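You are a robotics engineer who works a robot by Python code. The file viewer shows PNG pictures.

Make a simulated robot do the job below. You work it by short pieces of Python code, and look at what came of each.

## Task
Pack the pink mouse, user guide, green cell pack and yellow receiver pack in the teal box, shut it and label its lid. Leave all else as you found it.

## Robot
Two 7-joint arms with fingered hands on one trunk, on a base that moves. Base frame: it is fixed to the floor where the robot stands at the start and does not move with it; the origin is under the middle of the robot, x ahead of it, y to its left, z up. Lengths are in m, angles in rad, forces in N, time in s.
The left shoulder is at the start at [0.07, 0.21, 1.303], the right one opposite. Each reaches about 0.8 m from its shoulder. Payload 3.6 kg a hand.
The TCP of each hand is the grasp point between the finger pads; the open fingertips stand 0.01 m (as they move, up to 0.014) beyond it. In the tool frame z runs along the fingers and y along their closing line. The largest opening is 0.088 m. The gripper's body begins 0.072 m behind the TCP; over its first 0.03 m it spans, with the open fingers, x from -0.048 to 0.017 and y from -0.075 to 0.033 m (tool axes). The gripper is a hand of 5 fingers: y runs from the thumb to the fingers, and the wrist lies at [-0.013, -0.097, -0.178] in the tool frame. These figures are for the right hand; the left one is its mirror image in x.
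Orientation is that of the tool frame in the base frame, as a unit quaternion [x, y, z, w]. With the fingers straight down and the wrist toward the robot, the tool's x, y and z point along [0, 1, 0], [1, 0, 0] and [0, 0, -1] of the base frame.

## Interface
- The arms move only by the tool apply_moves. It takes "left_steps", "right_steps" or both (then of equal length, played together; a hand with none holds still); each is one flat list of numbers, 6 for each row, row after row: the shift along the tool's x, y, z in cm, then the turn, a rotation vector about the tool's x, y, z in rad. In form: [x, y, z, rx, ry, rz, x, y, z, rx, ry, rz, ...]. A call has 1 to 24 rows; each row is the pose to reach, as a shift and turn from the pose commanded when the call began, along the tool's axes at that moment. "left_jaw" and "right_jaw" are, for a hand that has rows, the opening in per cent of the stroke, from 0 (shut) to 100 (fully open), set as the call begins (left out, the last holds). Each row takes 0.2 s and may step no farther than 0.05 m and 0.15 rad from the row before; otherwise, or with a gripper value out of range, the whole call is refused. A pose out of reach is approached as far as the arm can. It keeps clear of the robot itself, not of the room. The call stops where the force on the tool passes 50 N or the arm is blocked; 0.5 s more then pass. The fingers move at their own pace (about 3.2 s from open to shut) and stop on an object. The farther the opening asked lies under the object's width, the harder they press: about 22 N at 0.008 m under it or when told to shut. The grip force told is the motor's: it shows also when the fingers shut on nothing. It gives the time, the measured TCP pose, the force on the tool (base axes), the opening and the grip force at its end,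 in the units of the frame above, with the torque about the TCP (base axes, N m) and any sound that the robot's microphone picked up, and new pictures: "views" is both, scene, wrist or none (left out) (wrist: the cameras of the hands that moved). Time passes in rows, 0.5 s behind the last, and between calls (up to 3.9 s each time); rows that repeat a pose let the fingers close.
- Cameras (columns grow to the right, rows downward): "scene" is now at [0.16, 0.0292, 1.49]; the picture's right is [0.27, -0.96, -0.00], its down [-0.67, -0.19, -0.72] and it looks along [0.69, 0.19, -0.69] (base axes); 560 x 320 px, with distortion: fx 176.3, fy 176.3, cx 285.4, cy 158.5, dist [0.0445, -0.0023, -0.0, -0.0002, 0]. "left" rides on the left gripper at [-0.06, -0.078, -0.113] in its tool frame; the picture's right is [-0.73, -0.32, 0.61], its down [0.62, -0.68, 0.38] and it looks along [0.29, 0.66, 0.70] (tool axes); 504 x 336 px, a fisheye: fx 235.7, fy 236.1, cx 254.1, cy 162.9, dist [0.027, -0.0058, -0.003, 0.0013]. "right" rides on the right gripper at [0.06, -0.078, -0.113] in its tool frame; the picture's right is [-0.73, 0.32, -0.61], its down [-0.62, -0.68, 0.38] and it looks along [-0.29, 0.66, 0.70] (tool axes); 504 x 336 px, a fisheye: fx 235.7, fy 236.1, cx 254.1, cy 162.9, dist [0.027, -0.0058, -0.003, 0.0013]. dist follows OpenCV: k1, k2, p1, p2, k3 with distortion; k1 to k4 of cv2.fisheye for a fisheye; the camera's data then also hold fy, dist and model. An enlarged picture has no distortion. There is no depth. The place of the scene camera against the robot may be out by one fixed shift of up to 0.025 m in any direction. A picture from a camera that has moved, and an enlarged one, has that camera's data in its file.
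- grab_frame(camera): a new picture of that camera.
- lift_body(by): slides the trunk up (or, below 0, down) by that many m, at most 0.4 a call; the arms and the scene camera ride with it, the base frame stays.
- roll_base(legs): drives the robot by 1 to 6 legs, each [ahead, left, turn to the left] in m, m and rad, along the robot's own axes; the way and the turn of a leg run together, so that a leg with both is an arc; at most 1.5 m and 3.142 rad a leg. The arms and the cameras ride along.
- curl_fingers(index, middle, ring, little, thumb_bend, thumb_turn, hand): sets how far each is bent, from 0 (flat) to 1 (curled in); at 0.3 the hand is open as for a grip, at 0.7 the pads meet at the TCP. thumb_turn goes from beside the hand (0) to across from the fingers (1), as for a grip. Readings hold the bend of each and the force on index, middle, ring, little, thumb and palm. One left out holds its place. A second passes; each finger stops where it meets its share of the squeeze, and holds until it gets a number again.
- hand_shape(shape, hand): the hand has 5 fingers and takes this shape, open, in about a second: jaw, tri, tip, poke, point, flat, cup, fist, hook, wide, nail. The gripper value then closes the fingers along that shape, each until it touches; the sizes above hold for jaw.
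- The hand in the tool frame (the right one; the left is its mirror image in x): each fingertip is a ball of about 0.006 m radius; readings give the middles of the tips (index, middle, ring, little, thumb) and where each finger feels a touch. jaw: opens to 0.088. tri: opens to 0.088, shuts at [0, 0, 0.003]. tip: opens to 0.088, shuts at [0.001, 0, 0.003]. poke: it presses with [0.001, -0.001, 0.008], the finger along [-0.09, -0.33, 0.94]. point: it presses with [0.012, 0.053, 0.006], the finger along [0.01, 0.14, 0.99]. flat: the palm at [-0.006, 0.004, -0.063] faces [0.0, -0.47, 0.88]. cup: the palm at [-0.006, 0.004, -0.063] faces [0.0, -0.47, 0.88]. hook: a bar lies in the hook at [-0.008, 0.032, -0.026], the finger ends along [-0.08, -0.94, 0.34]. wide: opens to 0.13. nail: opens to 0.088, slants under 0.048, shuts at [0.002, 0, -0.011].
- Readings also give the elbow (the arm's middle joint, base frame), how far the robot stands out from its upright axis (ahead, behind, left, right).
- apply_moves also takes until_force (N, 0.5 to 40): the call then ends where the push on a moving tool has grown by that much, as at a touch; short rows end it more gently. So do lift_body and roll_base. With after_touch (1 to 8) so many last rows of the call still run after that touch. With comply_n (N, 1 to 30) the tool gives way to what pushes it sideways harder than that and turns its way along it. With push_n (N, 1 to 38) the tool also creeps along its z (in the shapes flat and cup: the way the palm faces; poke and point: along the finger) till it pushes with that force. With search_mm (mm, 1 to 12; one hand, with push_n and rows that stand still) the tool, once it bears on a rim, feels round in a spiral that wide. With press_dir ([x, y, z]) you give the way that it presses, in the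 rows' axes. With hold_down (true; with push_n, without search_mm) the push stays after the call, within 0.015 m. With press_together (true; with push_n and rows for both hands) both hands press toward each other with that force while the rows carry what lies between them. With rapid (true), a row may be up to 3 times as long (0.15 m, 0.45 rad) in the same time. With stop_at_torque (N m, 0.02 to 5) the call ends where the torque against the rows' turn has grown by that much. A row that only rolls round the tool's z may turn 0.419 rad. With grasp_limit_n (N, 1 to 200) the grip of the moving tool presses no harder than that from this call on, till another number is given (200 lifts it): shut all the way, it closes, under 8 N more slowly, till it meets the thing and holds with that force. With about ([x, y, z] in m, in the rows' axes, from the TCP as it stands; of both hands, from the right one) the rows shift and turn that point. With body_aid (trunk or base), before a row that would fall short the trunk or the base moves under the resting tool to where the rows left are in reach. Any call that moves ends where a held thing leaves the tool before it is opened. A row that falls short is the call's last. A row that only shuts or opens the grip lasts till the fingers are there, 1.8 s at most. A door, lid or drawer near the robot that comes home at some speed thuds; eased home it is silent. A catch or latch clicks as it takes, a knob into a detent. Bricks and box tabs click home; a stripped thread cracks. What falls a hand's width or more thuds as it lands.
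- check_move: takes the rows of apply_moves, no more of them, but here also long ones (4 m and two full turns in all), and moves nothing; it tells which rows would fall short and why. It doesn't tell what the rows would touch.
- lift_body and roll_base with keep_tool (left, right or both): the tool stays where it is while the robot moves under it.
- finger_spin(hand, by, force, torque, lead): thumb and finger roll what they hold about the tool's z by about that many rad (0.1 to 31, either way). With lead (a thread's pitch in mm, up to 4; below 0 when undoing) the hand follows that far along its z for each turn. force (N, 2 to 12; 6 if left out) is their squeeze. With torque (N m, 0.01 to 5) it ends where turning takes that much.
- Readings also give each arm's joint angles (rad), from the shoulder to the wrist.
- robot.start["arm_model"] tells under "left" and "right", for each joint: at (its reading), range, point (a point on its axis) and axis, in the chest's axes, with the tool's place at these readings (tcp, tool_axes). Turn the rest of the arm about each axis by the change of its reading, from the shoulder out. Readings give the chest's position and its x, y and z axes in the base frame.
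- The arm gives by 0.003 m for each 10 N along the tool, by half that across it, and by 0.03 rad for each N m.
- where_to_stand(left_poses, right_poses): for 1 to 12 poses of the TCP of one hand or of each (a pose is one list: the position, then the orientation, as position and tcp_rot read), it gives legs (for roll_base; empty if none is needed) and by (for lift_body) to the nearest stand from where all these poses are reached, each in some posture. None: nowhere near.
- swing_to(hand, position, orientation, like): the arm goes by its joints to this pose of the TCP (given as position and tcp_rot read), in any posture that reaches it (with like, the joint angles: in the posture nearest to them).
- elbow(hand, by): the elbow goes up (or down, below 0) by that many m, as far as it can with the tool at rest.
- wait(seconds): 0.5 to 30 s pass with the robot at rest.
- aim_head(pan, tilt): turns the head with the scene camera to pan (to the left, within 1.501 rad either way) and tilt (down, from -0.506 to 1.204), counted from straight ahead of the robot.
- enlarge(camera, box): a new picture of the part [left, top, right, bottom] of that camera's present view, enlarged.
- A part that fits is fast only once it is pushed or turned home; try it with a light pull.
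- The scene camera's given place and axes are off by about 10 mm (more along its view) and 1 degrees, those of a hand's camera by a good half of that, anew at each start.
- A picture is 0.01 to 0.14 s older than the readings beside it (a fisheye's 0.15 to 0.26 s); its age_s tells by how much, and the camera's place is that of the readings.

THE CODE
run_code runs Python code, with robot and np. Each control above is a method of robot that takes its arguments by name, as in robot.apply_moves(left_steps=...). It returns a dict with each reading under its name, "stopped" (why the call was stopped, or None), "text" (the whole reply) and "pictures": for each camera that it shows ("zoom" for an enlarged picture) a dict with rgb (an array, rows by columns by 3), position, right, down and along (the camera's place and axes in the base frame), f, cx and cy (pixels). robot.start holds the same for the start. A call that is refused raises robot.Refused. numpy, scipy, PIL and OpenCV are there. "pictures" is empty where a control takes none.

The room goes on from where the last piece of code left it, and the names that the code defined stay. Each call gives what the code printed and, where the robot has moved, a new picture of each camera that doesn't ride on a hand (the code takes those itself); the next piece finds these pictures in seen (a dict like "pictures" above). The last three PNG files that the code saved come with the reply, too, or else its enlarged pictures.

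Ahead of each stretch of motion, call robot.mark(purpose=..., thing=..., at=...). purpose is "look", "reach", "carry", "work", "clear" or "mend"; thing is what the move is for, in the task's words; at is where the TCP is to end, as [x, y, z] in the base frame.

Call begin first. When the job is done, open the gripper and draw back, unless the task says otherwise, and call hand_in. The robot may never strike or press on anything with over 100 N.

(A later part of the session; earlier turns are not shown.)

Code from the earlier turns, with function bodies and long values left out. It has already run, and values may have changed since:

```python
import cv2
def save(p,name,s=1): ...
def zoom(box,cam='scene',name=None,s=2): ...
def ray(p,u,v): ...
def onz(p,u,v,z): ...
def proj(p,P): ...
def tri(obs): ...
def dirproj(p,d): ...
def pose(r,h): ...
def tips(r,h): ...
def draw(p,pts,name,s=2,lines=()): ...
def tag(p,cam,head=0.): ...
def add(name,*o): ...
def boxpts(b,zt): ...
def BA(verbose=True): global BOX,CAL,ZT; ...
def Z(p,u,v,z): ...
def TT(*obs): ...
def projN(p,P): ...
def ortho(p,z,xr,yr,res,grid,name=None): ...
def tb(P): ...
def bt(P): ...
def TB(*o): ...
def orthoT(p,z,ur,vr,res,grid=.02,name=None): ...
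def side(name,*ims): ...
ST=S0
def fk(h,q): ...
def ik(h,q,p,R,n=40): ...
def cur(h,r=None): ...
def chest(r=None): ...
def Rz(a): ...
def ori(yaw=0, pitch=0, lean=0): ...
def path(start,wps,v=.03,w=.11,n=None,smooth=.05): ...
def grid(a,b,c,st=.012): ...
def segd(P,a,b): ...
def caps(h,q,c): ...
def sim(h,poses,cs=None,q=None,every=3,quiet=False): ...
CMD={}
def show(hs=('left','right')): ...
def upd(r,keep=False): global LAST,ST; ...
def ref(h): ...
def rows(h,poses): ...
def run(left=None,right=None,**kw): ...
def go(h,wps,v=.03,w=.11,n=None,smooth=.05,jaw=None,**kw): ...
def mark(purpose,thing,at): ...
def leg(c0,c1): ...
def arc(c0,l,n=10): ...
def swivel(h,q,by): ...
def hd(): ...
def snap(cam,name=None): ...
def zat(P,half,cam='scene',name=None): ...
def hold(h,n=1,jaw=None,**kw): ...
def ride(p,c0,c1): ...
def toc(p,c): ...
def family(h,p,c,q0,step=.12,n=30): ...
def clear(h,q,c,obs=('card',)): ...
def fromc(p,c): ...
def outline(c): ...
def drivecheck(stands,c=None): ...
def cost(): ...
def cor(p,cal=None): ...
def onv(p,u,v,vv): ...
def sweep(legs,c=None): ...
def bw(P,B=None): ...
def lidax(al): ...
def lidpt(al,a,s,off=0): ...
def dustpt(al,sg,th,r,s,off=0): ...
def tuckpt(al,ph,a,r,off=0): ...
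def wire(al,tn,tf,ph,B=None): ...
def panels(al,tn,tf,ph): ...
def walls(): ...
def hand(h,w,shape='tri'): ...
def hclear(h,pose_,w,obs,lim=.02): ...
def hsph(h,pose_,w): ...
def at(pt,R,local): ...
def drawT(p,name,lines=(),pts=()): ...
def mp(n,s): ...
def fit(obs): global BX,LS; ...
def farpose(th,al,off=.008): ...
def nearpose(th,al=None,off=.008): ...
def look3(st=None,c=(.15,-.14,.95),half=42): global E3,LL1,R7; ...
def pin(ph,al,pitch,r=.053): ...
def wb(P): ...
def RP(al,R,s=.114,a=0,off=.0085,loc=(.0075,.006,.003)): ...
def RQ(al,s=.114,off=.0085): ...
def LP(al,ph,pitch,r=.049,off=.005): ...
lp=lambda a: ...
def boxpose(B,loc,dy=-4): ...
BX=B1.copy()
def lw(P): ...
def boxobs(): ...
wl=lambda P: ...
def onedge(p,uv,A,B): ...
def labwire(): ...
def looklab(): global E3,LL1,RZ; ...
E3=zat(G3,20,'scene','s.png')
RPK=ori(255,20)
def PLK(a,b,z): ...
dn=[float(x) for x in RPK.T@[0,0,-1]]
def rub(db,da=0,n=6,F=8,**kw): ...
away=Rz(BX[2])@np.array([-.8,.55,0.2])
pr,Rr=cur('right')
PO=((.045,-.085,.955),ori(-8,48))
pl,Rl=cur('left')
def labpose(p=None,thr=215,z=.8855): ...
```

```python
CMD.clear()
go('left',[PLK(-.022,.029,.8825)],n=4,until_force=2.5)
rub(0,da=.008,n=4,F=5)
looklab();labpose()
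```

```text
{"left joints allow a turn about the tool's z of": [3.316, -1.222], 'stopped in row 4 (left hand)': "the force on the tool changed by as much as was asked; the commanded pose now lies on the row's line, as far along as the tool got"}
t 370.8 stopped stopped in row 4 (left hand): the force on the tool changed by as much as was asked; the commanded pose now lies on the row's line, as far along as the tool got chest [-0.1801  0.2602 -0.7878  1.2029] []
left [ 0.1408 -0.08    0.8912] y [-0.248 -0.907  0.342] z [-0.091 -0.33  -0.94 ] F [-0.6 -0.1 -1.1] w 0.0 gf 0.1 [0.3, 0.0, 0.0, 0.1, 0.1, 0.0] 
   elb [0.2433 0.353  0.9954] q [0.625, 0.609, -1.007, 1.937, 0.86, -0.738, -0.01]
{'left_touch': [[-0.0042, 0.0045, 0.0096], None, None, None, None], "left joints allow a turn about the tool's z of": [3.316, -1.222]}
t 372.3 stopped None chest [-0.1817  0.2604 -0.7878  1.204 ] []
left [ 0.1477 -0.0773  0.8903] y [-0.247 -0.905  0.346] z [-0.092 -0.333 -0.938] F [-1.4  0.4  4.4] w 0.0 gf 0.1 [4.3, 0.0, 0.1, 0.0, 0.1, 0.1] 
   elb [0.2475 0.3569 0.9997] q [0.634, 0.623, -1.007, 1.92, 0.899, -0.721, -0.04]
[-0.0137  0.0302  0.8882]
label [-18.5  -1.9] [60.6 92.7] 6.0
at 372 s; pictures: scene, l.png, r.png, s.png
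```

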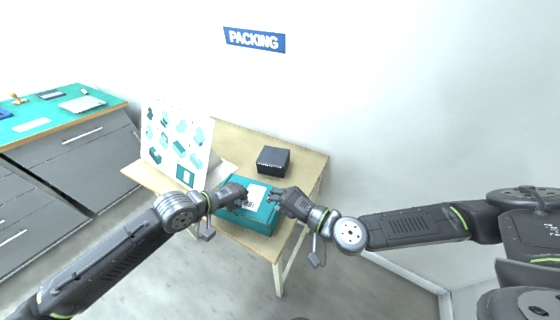

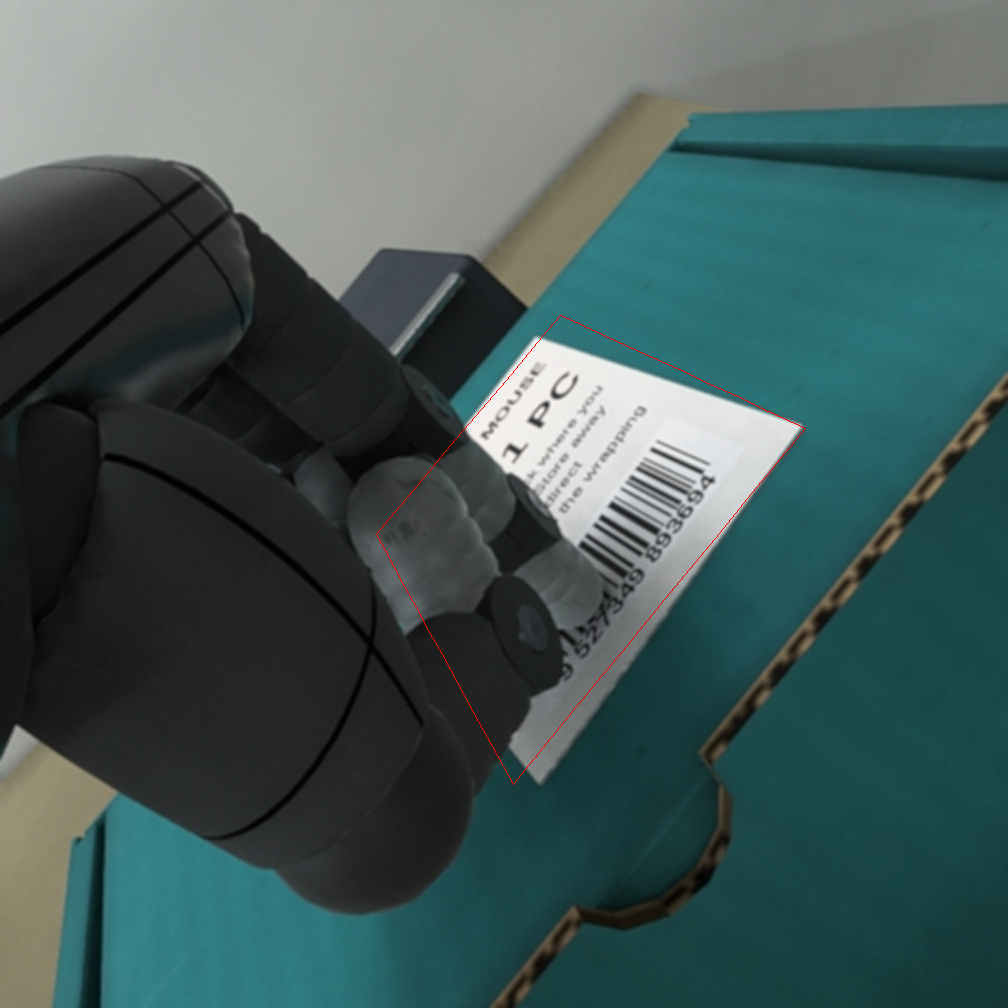

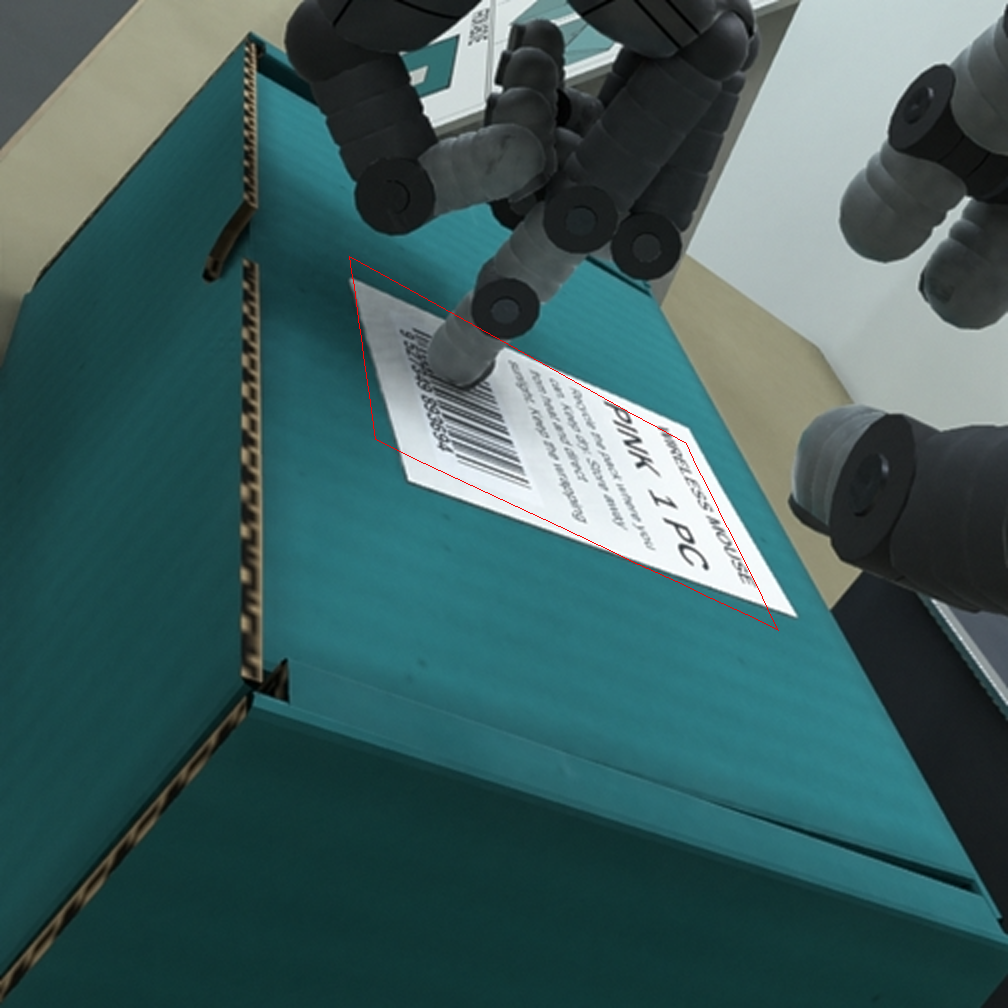

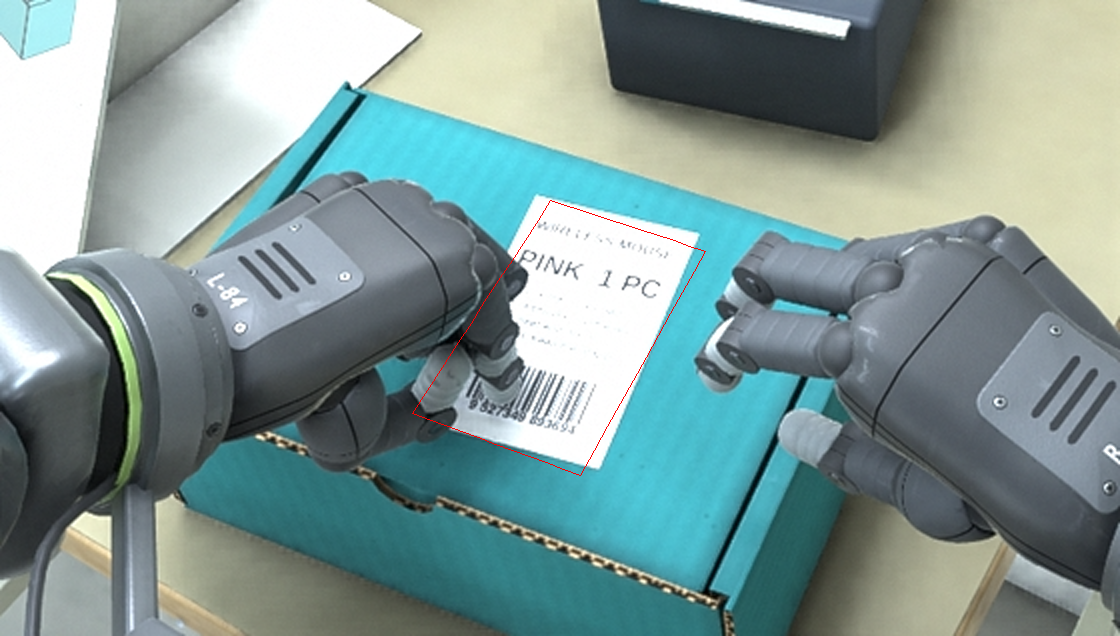

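```python
def labpt(x,y): v=Rz(np.radians(6))@np.array([x,y,0]);return np.array([-.0186+v[0],-.002+v[1]])
def rubpath(pts,F=6.5,v=.008):
    CMD.pop('left',None);p,R=cur('left');t=wb(tb(tips(ST,'left')))[0]
    w=[(p+Rz(BX[2])@np.r_[labpt(*x)-t[:2],-.035*(labpt(*x)[1]-t[1])],None) for x in pts]
    r=run(left=path((p,R),w,v=v,smooth=.02),push_n=F,press_dir=dn);print(wb(tb(tips(ST,'left')))[0])
mark('work','label',PLK(*labpt(0,0),.885)[0])
rubpath([(.021,.033),(.021,-.033),(-.021,-.033)])
looklab();labpose()
```

```text
{'left_touch': [[-0.0048, 0.0068, 0.01], None, None, None, None], "left joints allow a turn about the tool's z of": [2.793, -1.222]}
t 376.6 stopped None chest [-0.1802  0.2609 -0.7878  1.204 ] []
left [ 0.1368 -0.1473  0.8922] y [-0.247 -0.905  0.346] z [-0.092 -0.333 -0.938] F [ 2.6 -0.8  7. ] w 0.0 gf 0.1 [6.6, 0.0, 0.0, 0.1, 0.0, 0.1] 
   elb [0.2326 0.2833 0.9982] q [0.735, 0.41, -1.042, 1.698, 0.876, -0.74, -0.054]
[-0.0322 -0.0399  0.8903]
label [-18.8  -1.2] [59.9 91.4] 6.1
at 377 s; pictures: scene, l.png, r.png, s.png
```

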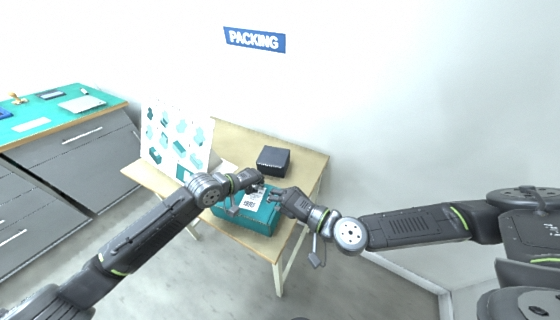

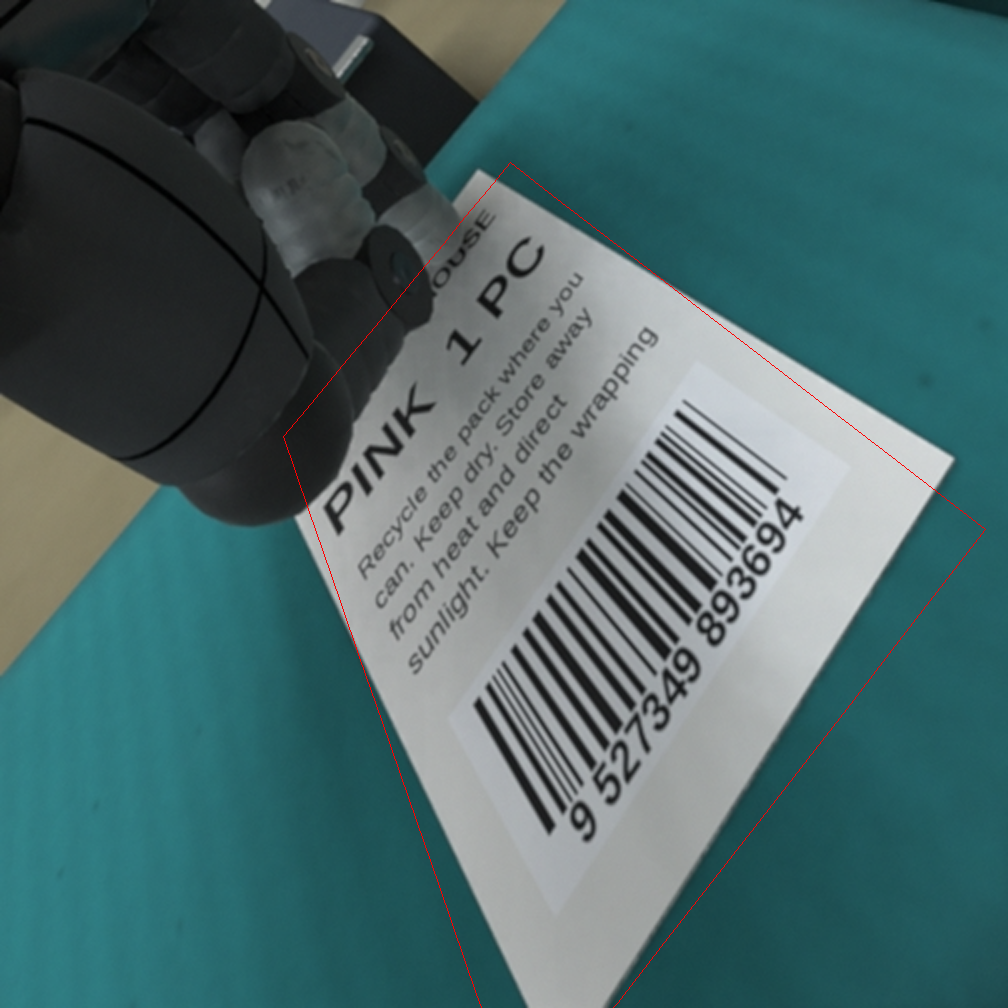

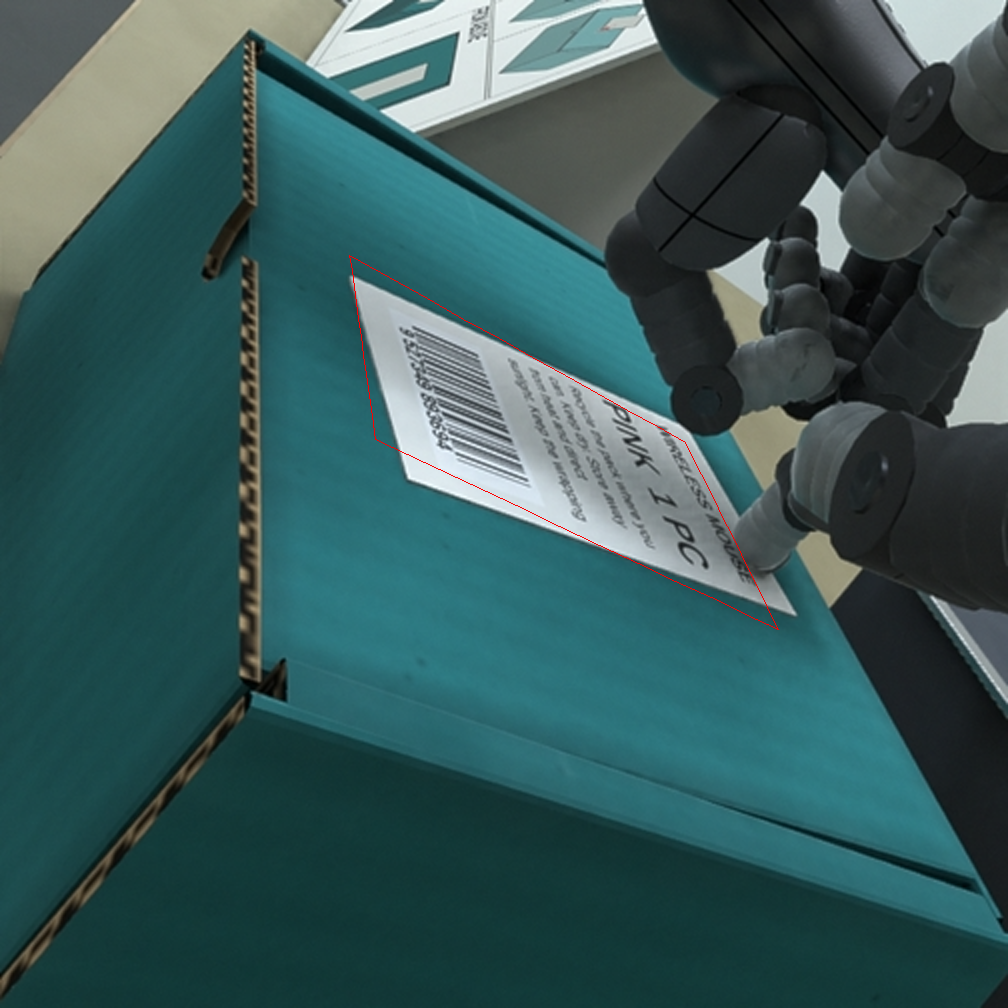

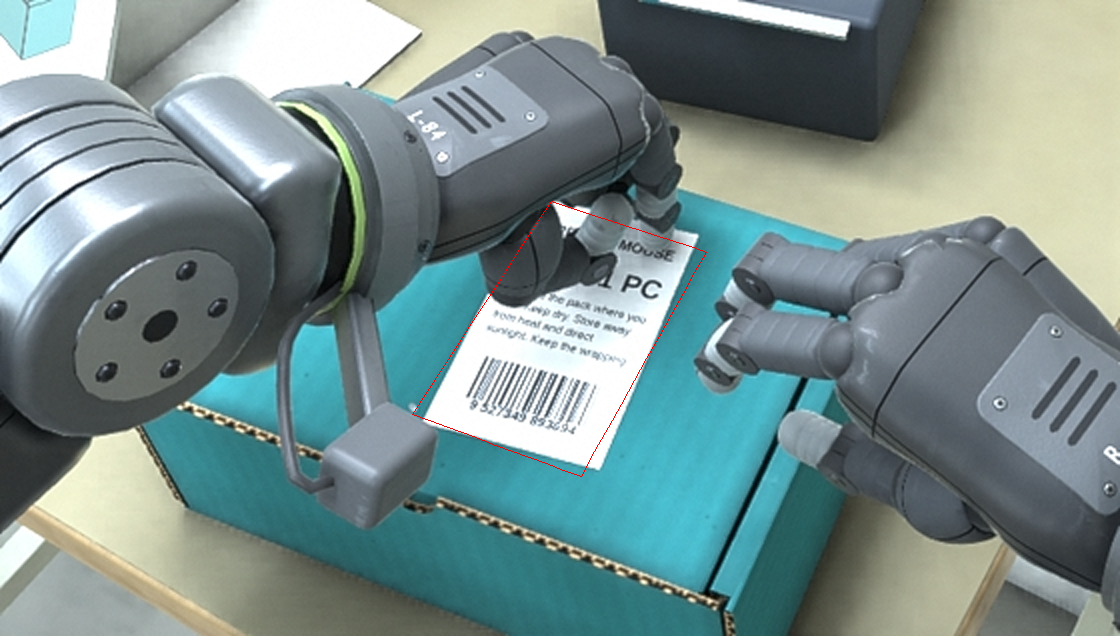

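```python
cl=hclear('left',PLK(*labpt(-.023,.037),.884),0,{'R':hsph('right',cur('right'),.019)},.04);print(cl)
assert all(d>.008 for v in cl.values() for n,d in v)
rubpath([(-.022,-.026),(-.022,.039),(.001,.03),(.001,-.015)])
looklab();labpose()
```

```text
{'R': [('imcp', 0.033)]}
{'left_touch': [[-0.0044, -0.0033, 0.0075], None, None, None, None], "left joints allow a turn about the tool's z of": [2.967, -1.222]}
t 381.6 stopped None chest [-0.181   0.262  -0.7878  1.2033] []
left [ 0.148  -0.1216  0.8919] y [-0.249 -0.905  0.344] z [-0.092 -0.331 -0.939] F [-1.   2.2  7.3] w 0.0 gf 0.1 [8.2, 0.0, 0.0, 0.0, 0.0, 0.1] 
   elb [0.2443 0.3113 0.9999] q [0.712, 0.496, -1.031, 1.766, 0.916, -0.73, -0.072]
[-0.0168 -0.0082  0.8904]
label [-19.   -1.8] [59.9 92.3] 5.8
at 382 s; pictures: scene, l.png, r.png, s.png
```

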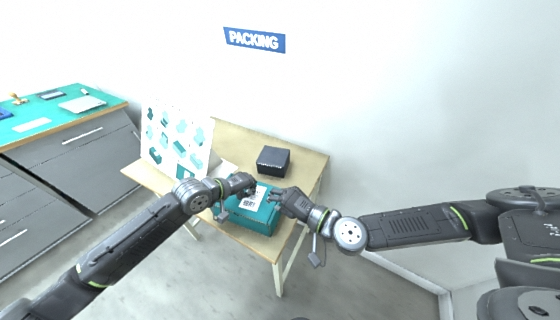

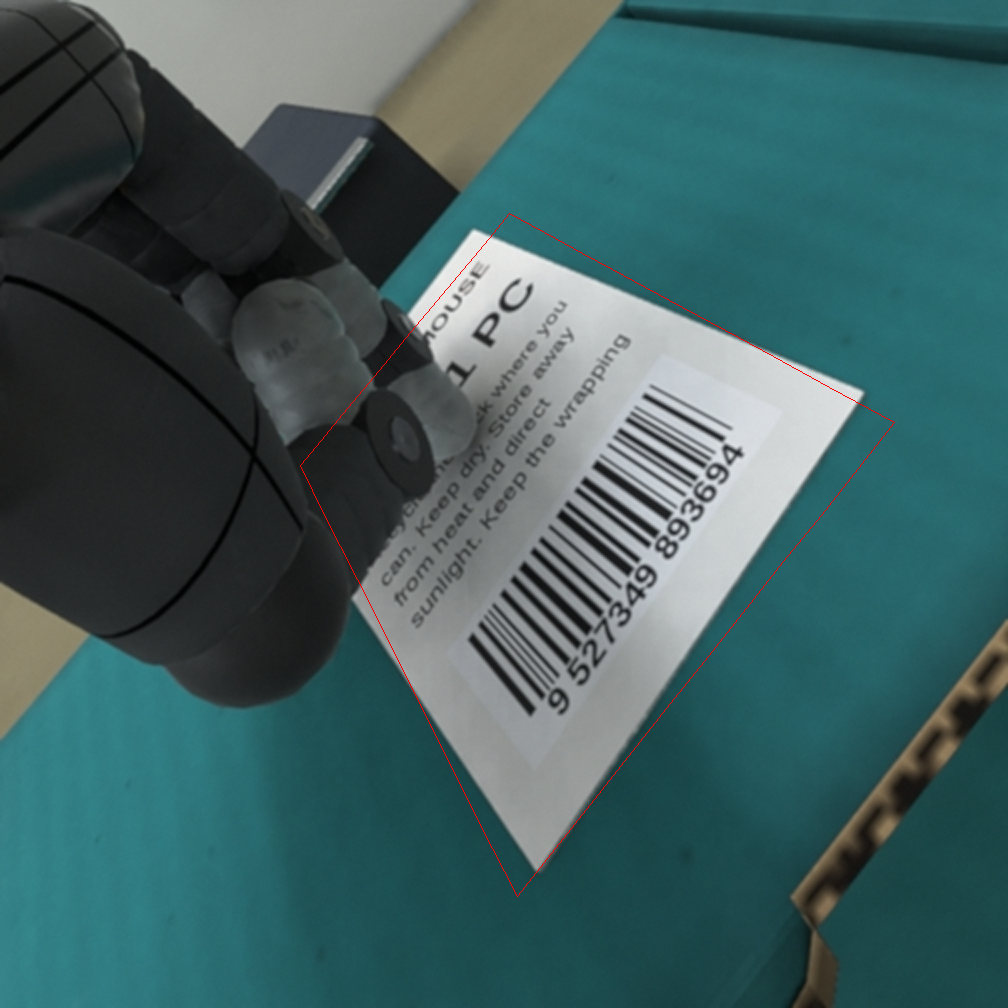

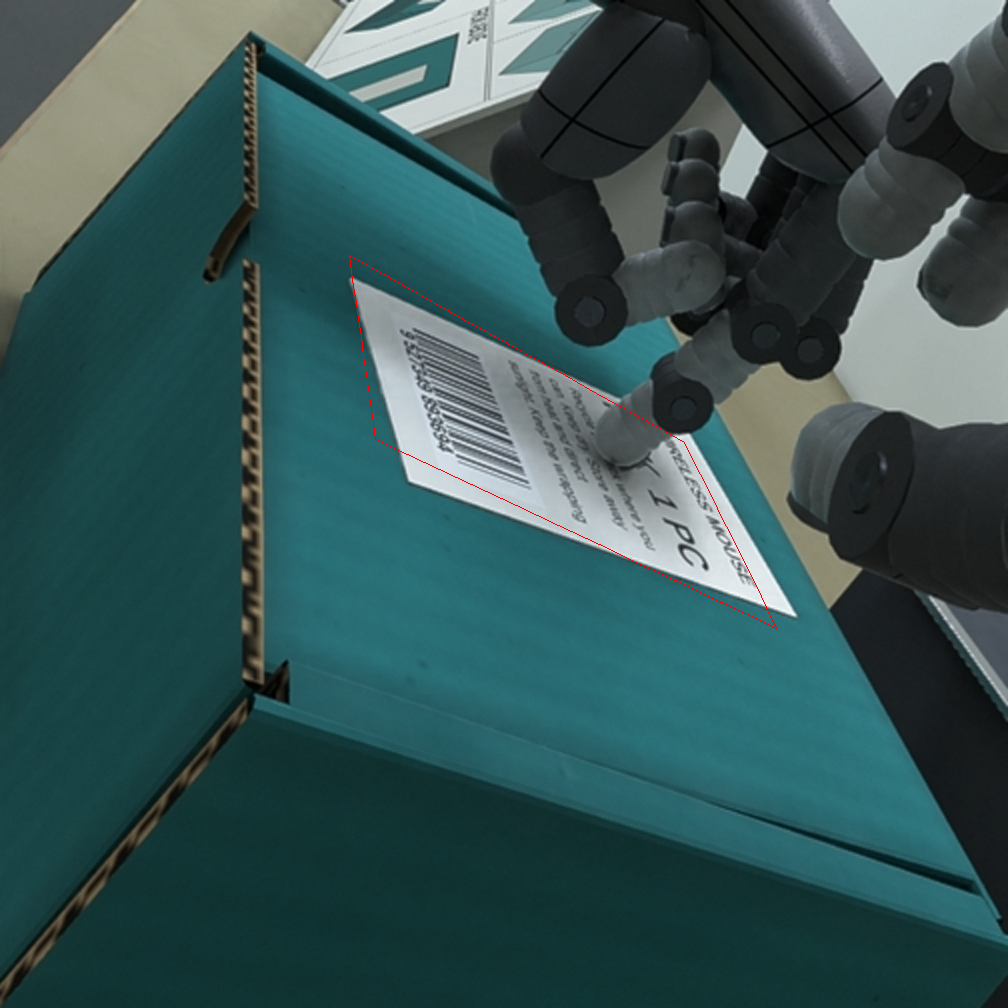

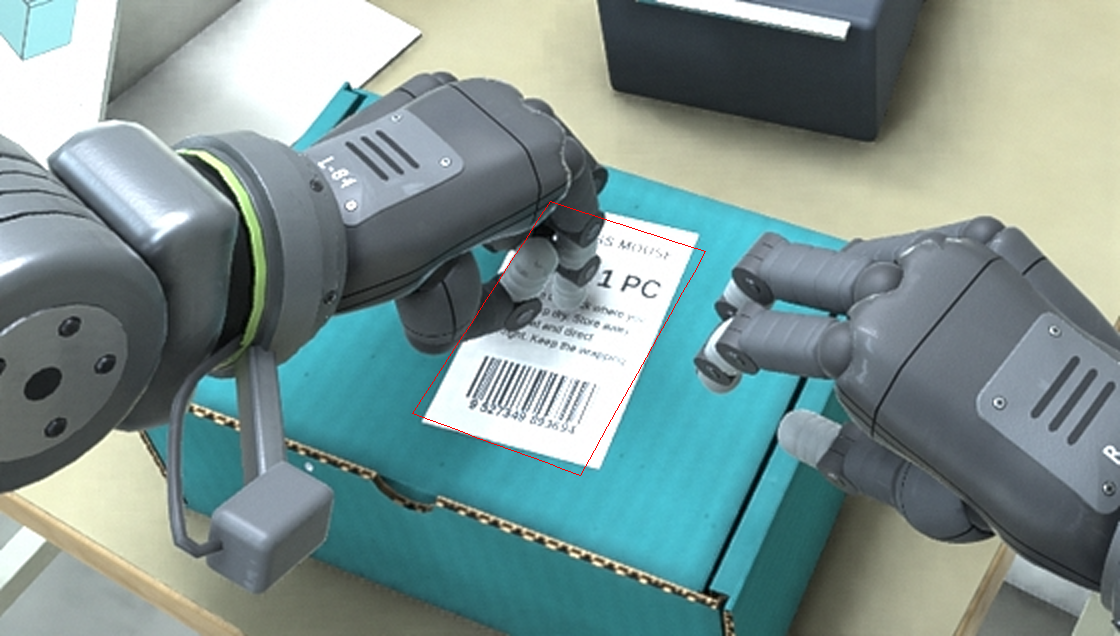

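```python
CMD.clear();pl,Rl=cur('left');pr,Rr=cur('right')
LE=((.2,.0,1.01),ori(278,35));RE=((-.02,-.19,1.02),ori(-25,40))
Ls=path((pl,Rl),[(pl+[0,.004,.03],None),LE],n=12);Rs_=path((pr,Rr),[RE],n=12)
sim('left',Ls,every=11);sim('right',Rs_,every=4)
mark('clear','teal box',LE[0])
run(left=Ls,right=Rs_,left_jaw=100,right_jaw=100)
E3=zat(bw((0,0,.86)),48,'scene','s.png');LL1=snap('left','l.png');RZ=zat(bw((0,0,.87)),110,'right','r.png')
labpose()
```

```text
0 [ 0.148 -0.121  0.9  ] err0.000 q [ 0.72  0.5  -1.03  1.78  0.92 -0.75 -0.06] elb [0.24 0.31 1.  ] {}
11 [0.2  0.   1.01] err0.000 q [ 0.31  0.85 -0.58  2.4   0.43 -0.8   0.52] elb [0.23 0.45 1.01] {}
0 [ 0.041 -0.091  0.956] err0.000 q [ 0.78  1.17 -1.59  2.39  2.19  0.69 -1.28] elb [-0.4 -0.2  1.1] {}
4 [ 0.018 -0.129  0.981] err0.000 q [ 0.84  1.31 -1.56  2.47  2.38  0.72 -1.33] elb [-0.43 -0.19  1.13] {}
8 [-0.006 -0.167  1.005] err0.003 q [ 0.92  1.44 -1.51  2.51  2.59  0.7  -1.38] elb [-0.46 -0.19  1.16] {}
11 [-0.02 -0.19  1.02] err0.007 q [ 0.91  1.51 -1.43  2.51  2.73  0.67 -1.42] elb [-0.47 -0.18  1.18] {}
{'right hand out of reach, approached as far as the arm can': 'row 9 (row 9: joint 4 at its end (1 is at the shoulder); short by 0.013 m and 0.035 rad)', "left joints allow a turn about the tool's z of": [5.061, -0.873], "right joints allow a turn about the tool's z of": [0.0, -0.698]}
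t 384.7 stopped None chest [-0.1803  0.2608 -0.7878  1.2037] []
left [ 0.1863 -0.0316  0.9846] y [ 0.027 -0.857  0.515] z [ 0.032 -0.514 -0.857] F [-0.   0.2  0.3] w 0.0 gf 0.1 [0.0, 0.0, 0.0, 0.0, 0.1, 0.0] 
   elb [0.2392 0.4174 1.0004] q [0.429, 0.766, -0.71, 2.29, 0.531, -0.813, 0.391]
right [ 0.0009 -0.1588  0.9977] y [ 0.693 -0.249  0.677] z [ 0.639 -0.223 -0.736] F [-0.1 -0.   0.7] w 0.0786 gf 0.0 [0.0, 0.0, 0.0, 0.0, 0.0, 0.0] 
   elb [-0.4478 -0.1878  1.1542] q [0.888, 1.408, -1.524, 2.515, 2.531, 0.721, -1.372]
label [-18.6  -1.8] [60.8 92.5] 5.8
at 386 s; pictures: scene, s.png, l.png, r.png
```

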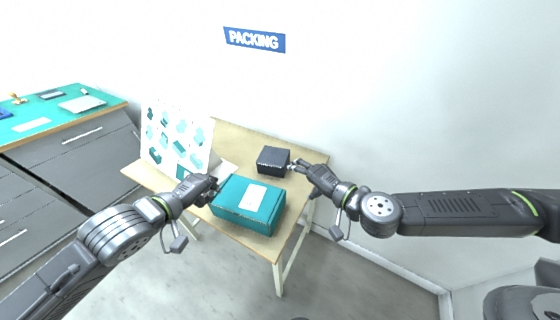

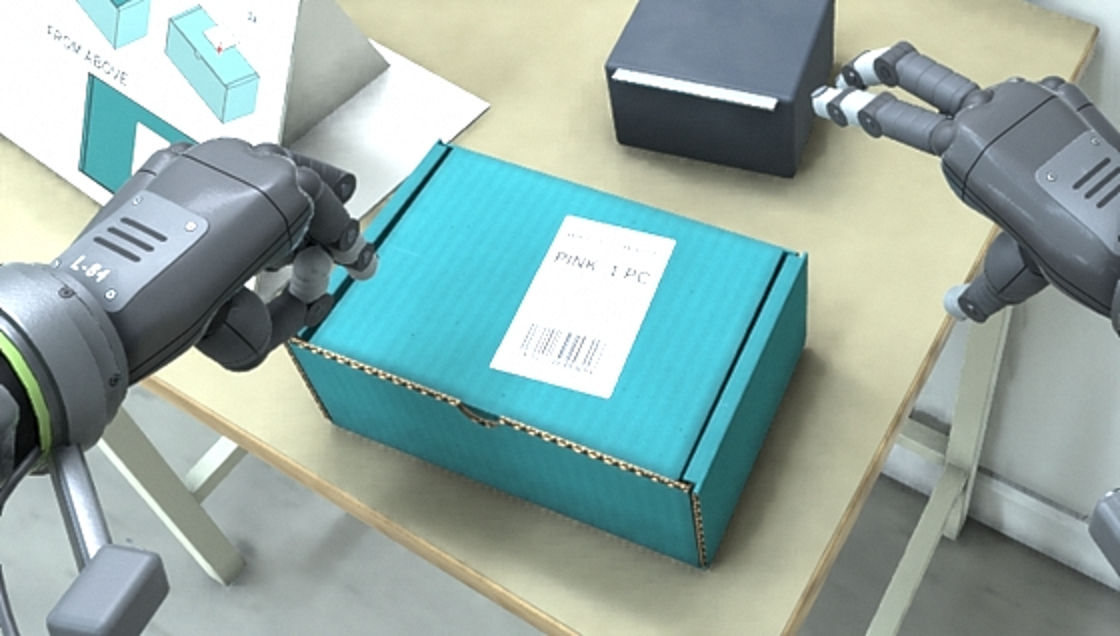

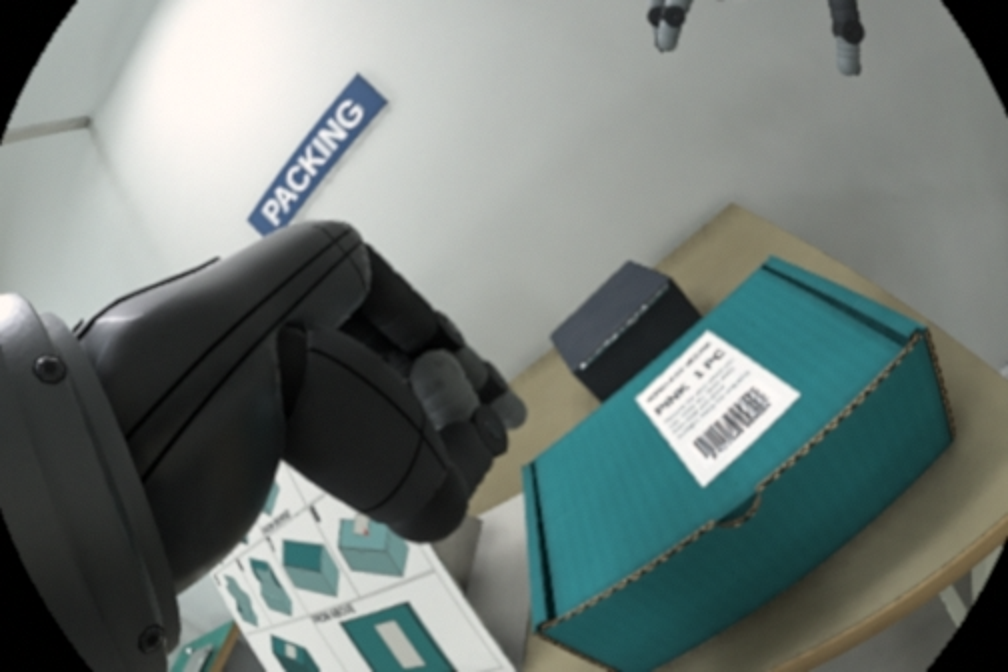

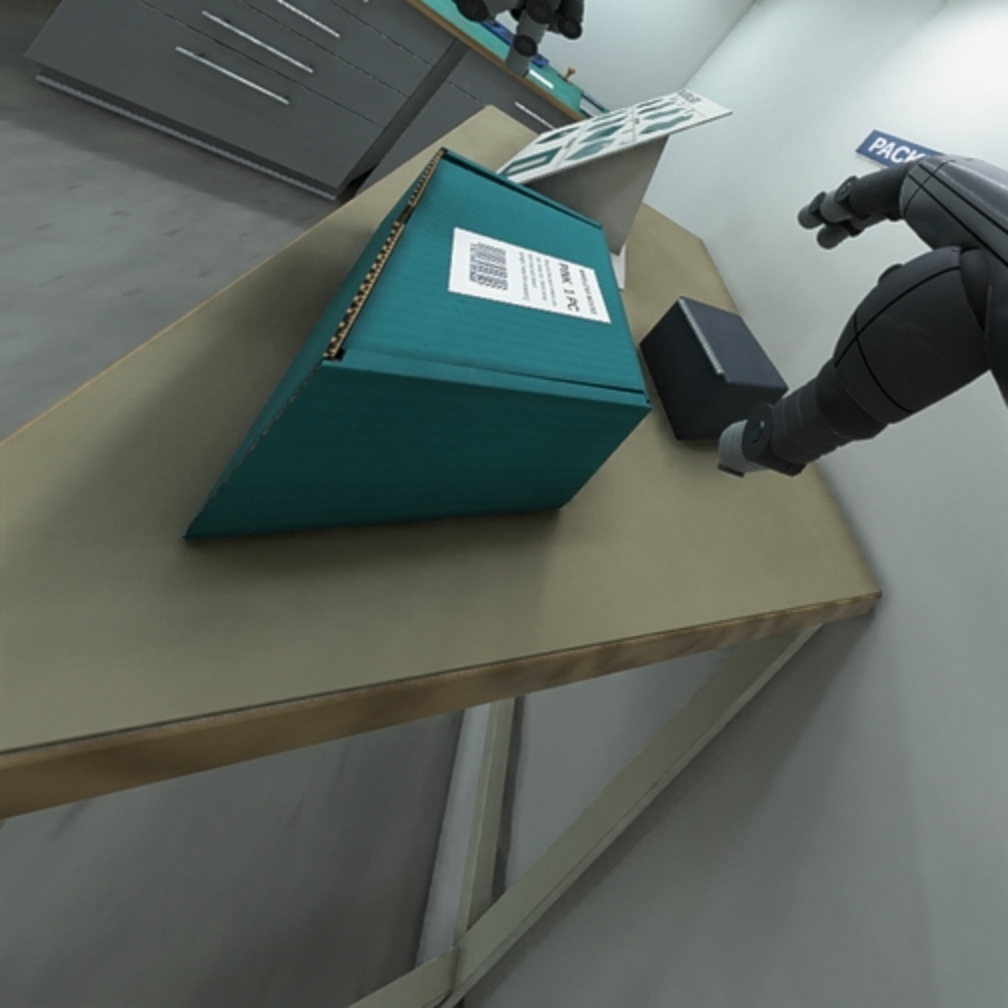

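```python
mark('clear','teal box',cur('left')[0]+[0,0,.1])
upd(robot.hand_shape(shape='jaw',hand='left'))
upd(robot.lift_body(by=.1));show()
E3=zat(bw((0,0,.86)),42,'scene','s.png');labpose()
W=zat((.35,-.25,.85),115,'scene','w.png')
RZ=zat(bw((-.03,0,.885)),45,'right','r.png')
```

```text
t 388.5 stopped None chest [-0.1787  0.2606 -0.7878  1.3031] []
left [ 0.1861 -0.0318  1.0846] y [ 0.027 -0.858  0.512] z [ 0.031 -0.511 -0.859] F [ 0.4  0.5 -0.3] w 0.0814 gf 0.1 [0.1, 0.0, 0.0, 0.0, 0.0, 0.1] 
   elb [0.2408 0.4171 1.1004] q [0.431, 0.768, -0.712, 2.292, 0.529, -0.812, 0.394]
right [ 0.002  -0.158   1.0971] y [ 0.693 -0.249  0.677] z [ 0.639 -0.223 -0.736] F [0.5 0.8 0.5] w 0.0786 gf 0.0 [0.0, 0.0, 0.0, 0.0, 0.0, 0.0] 
   elb [-0.4506 -0.1893  1.2559] q [0.899, 1.408, -1.536, 2.512, 2.529, 0.719, -1.368]
label [-18.4  -1.7] [60.6 92.4] 6.0
at 389 s; pictures: scene, s.png, w.png, r.png
```

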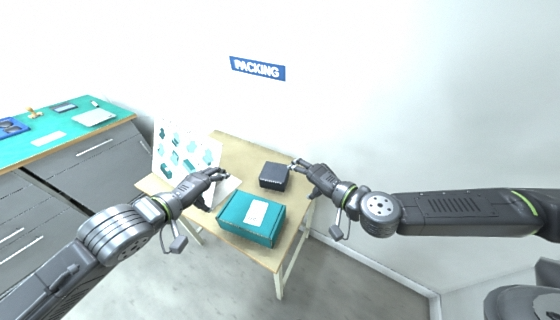

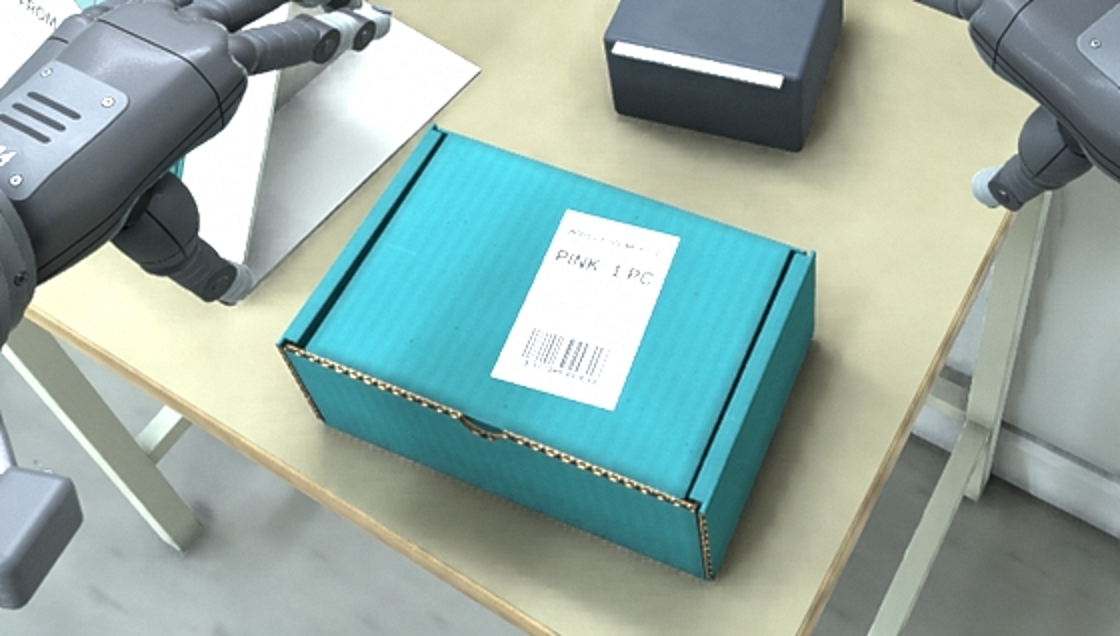

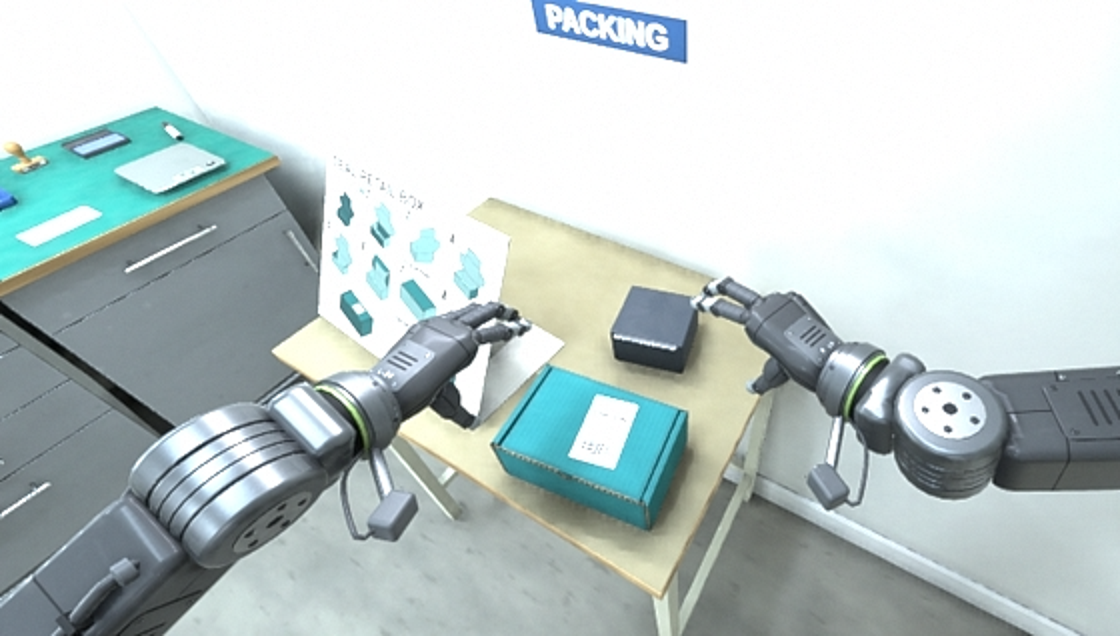

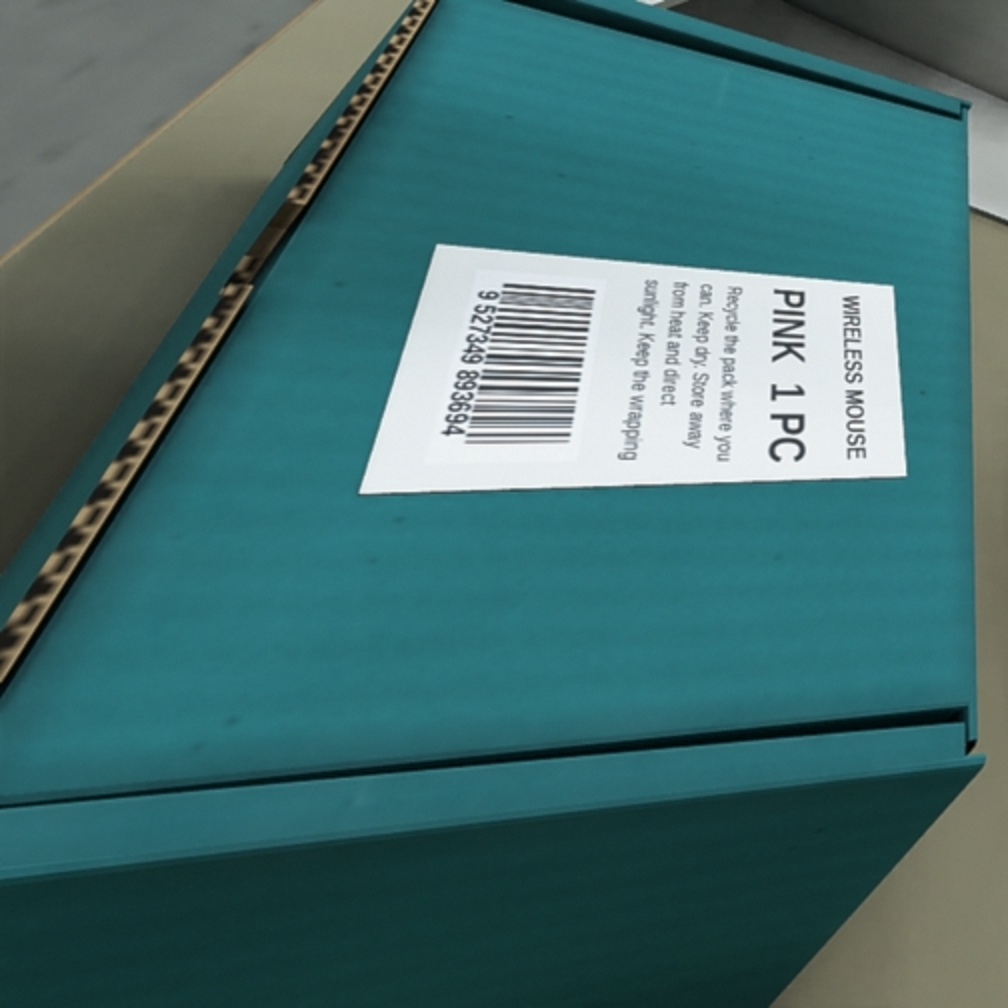

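Request:
hand_in()

```text
Handed in.
```

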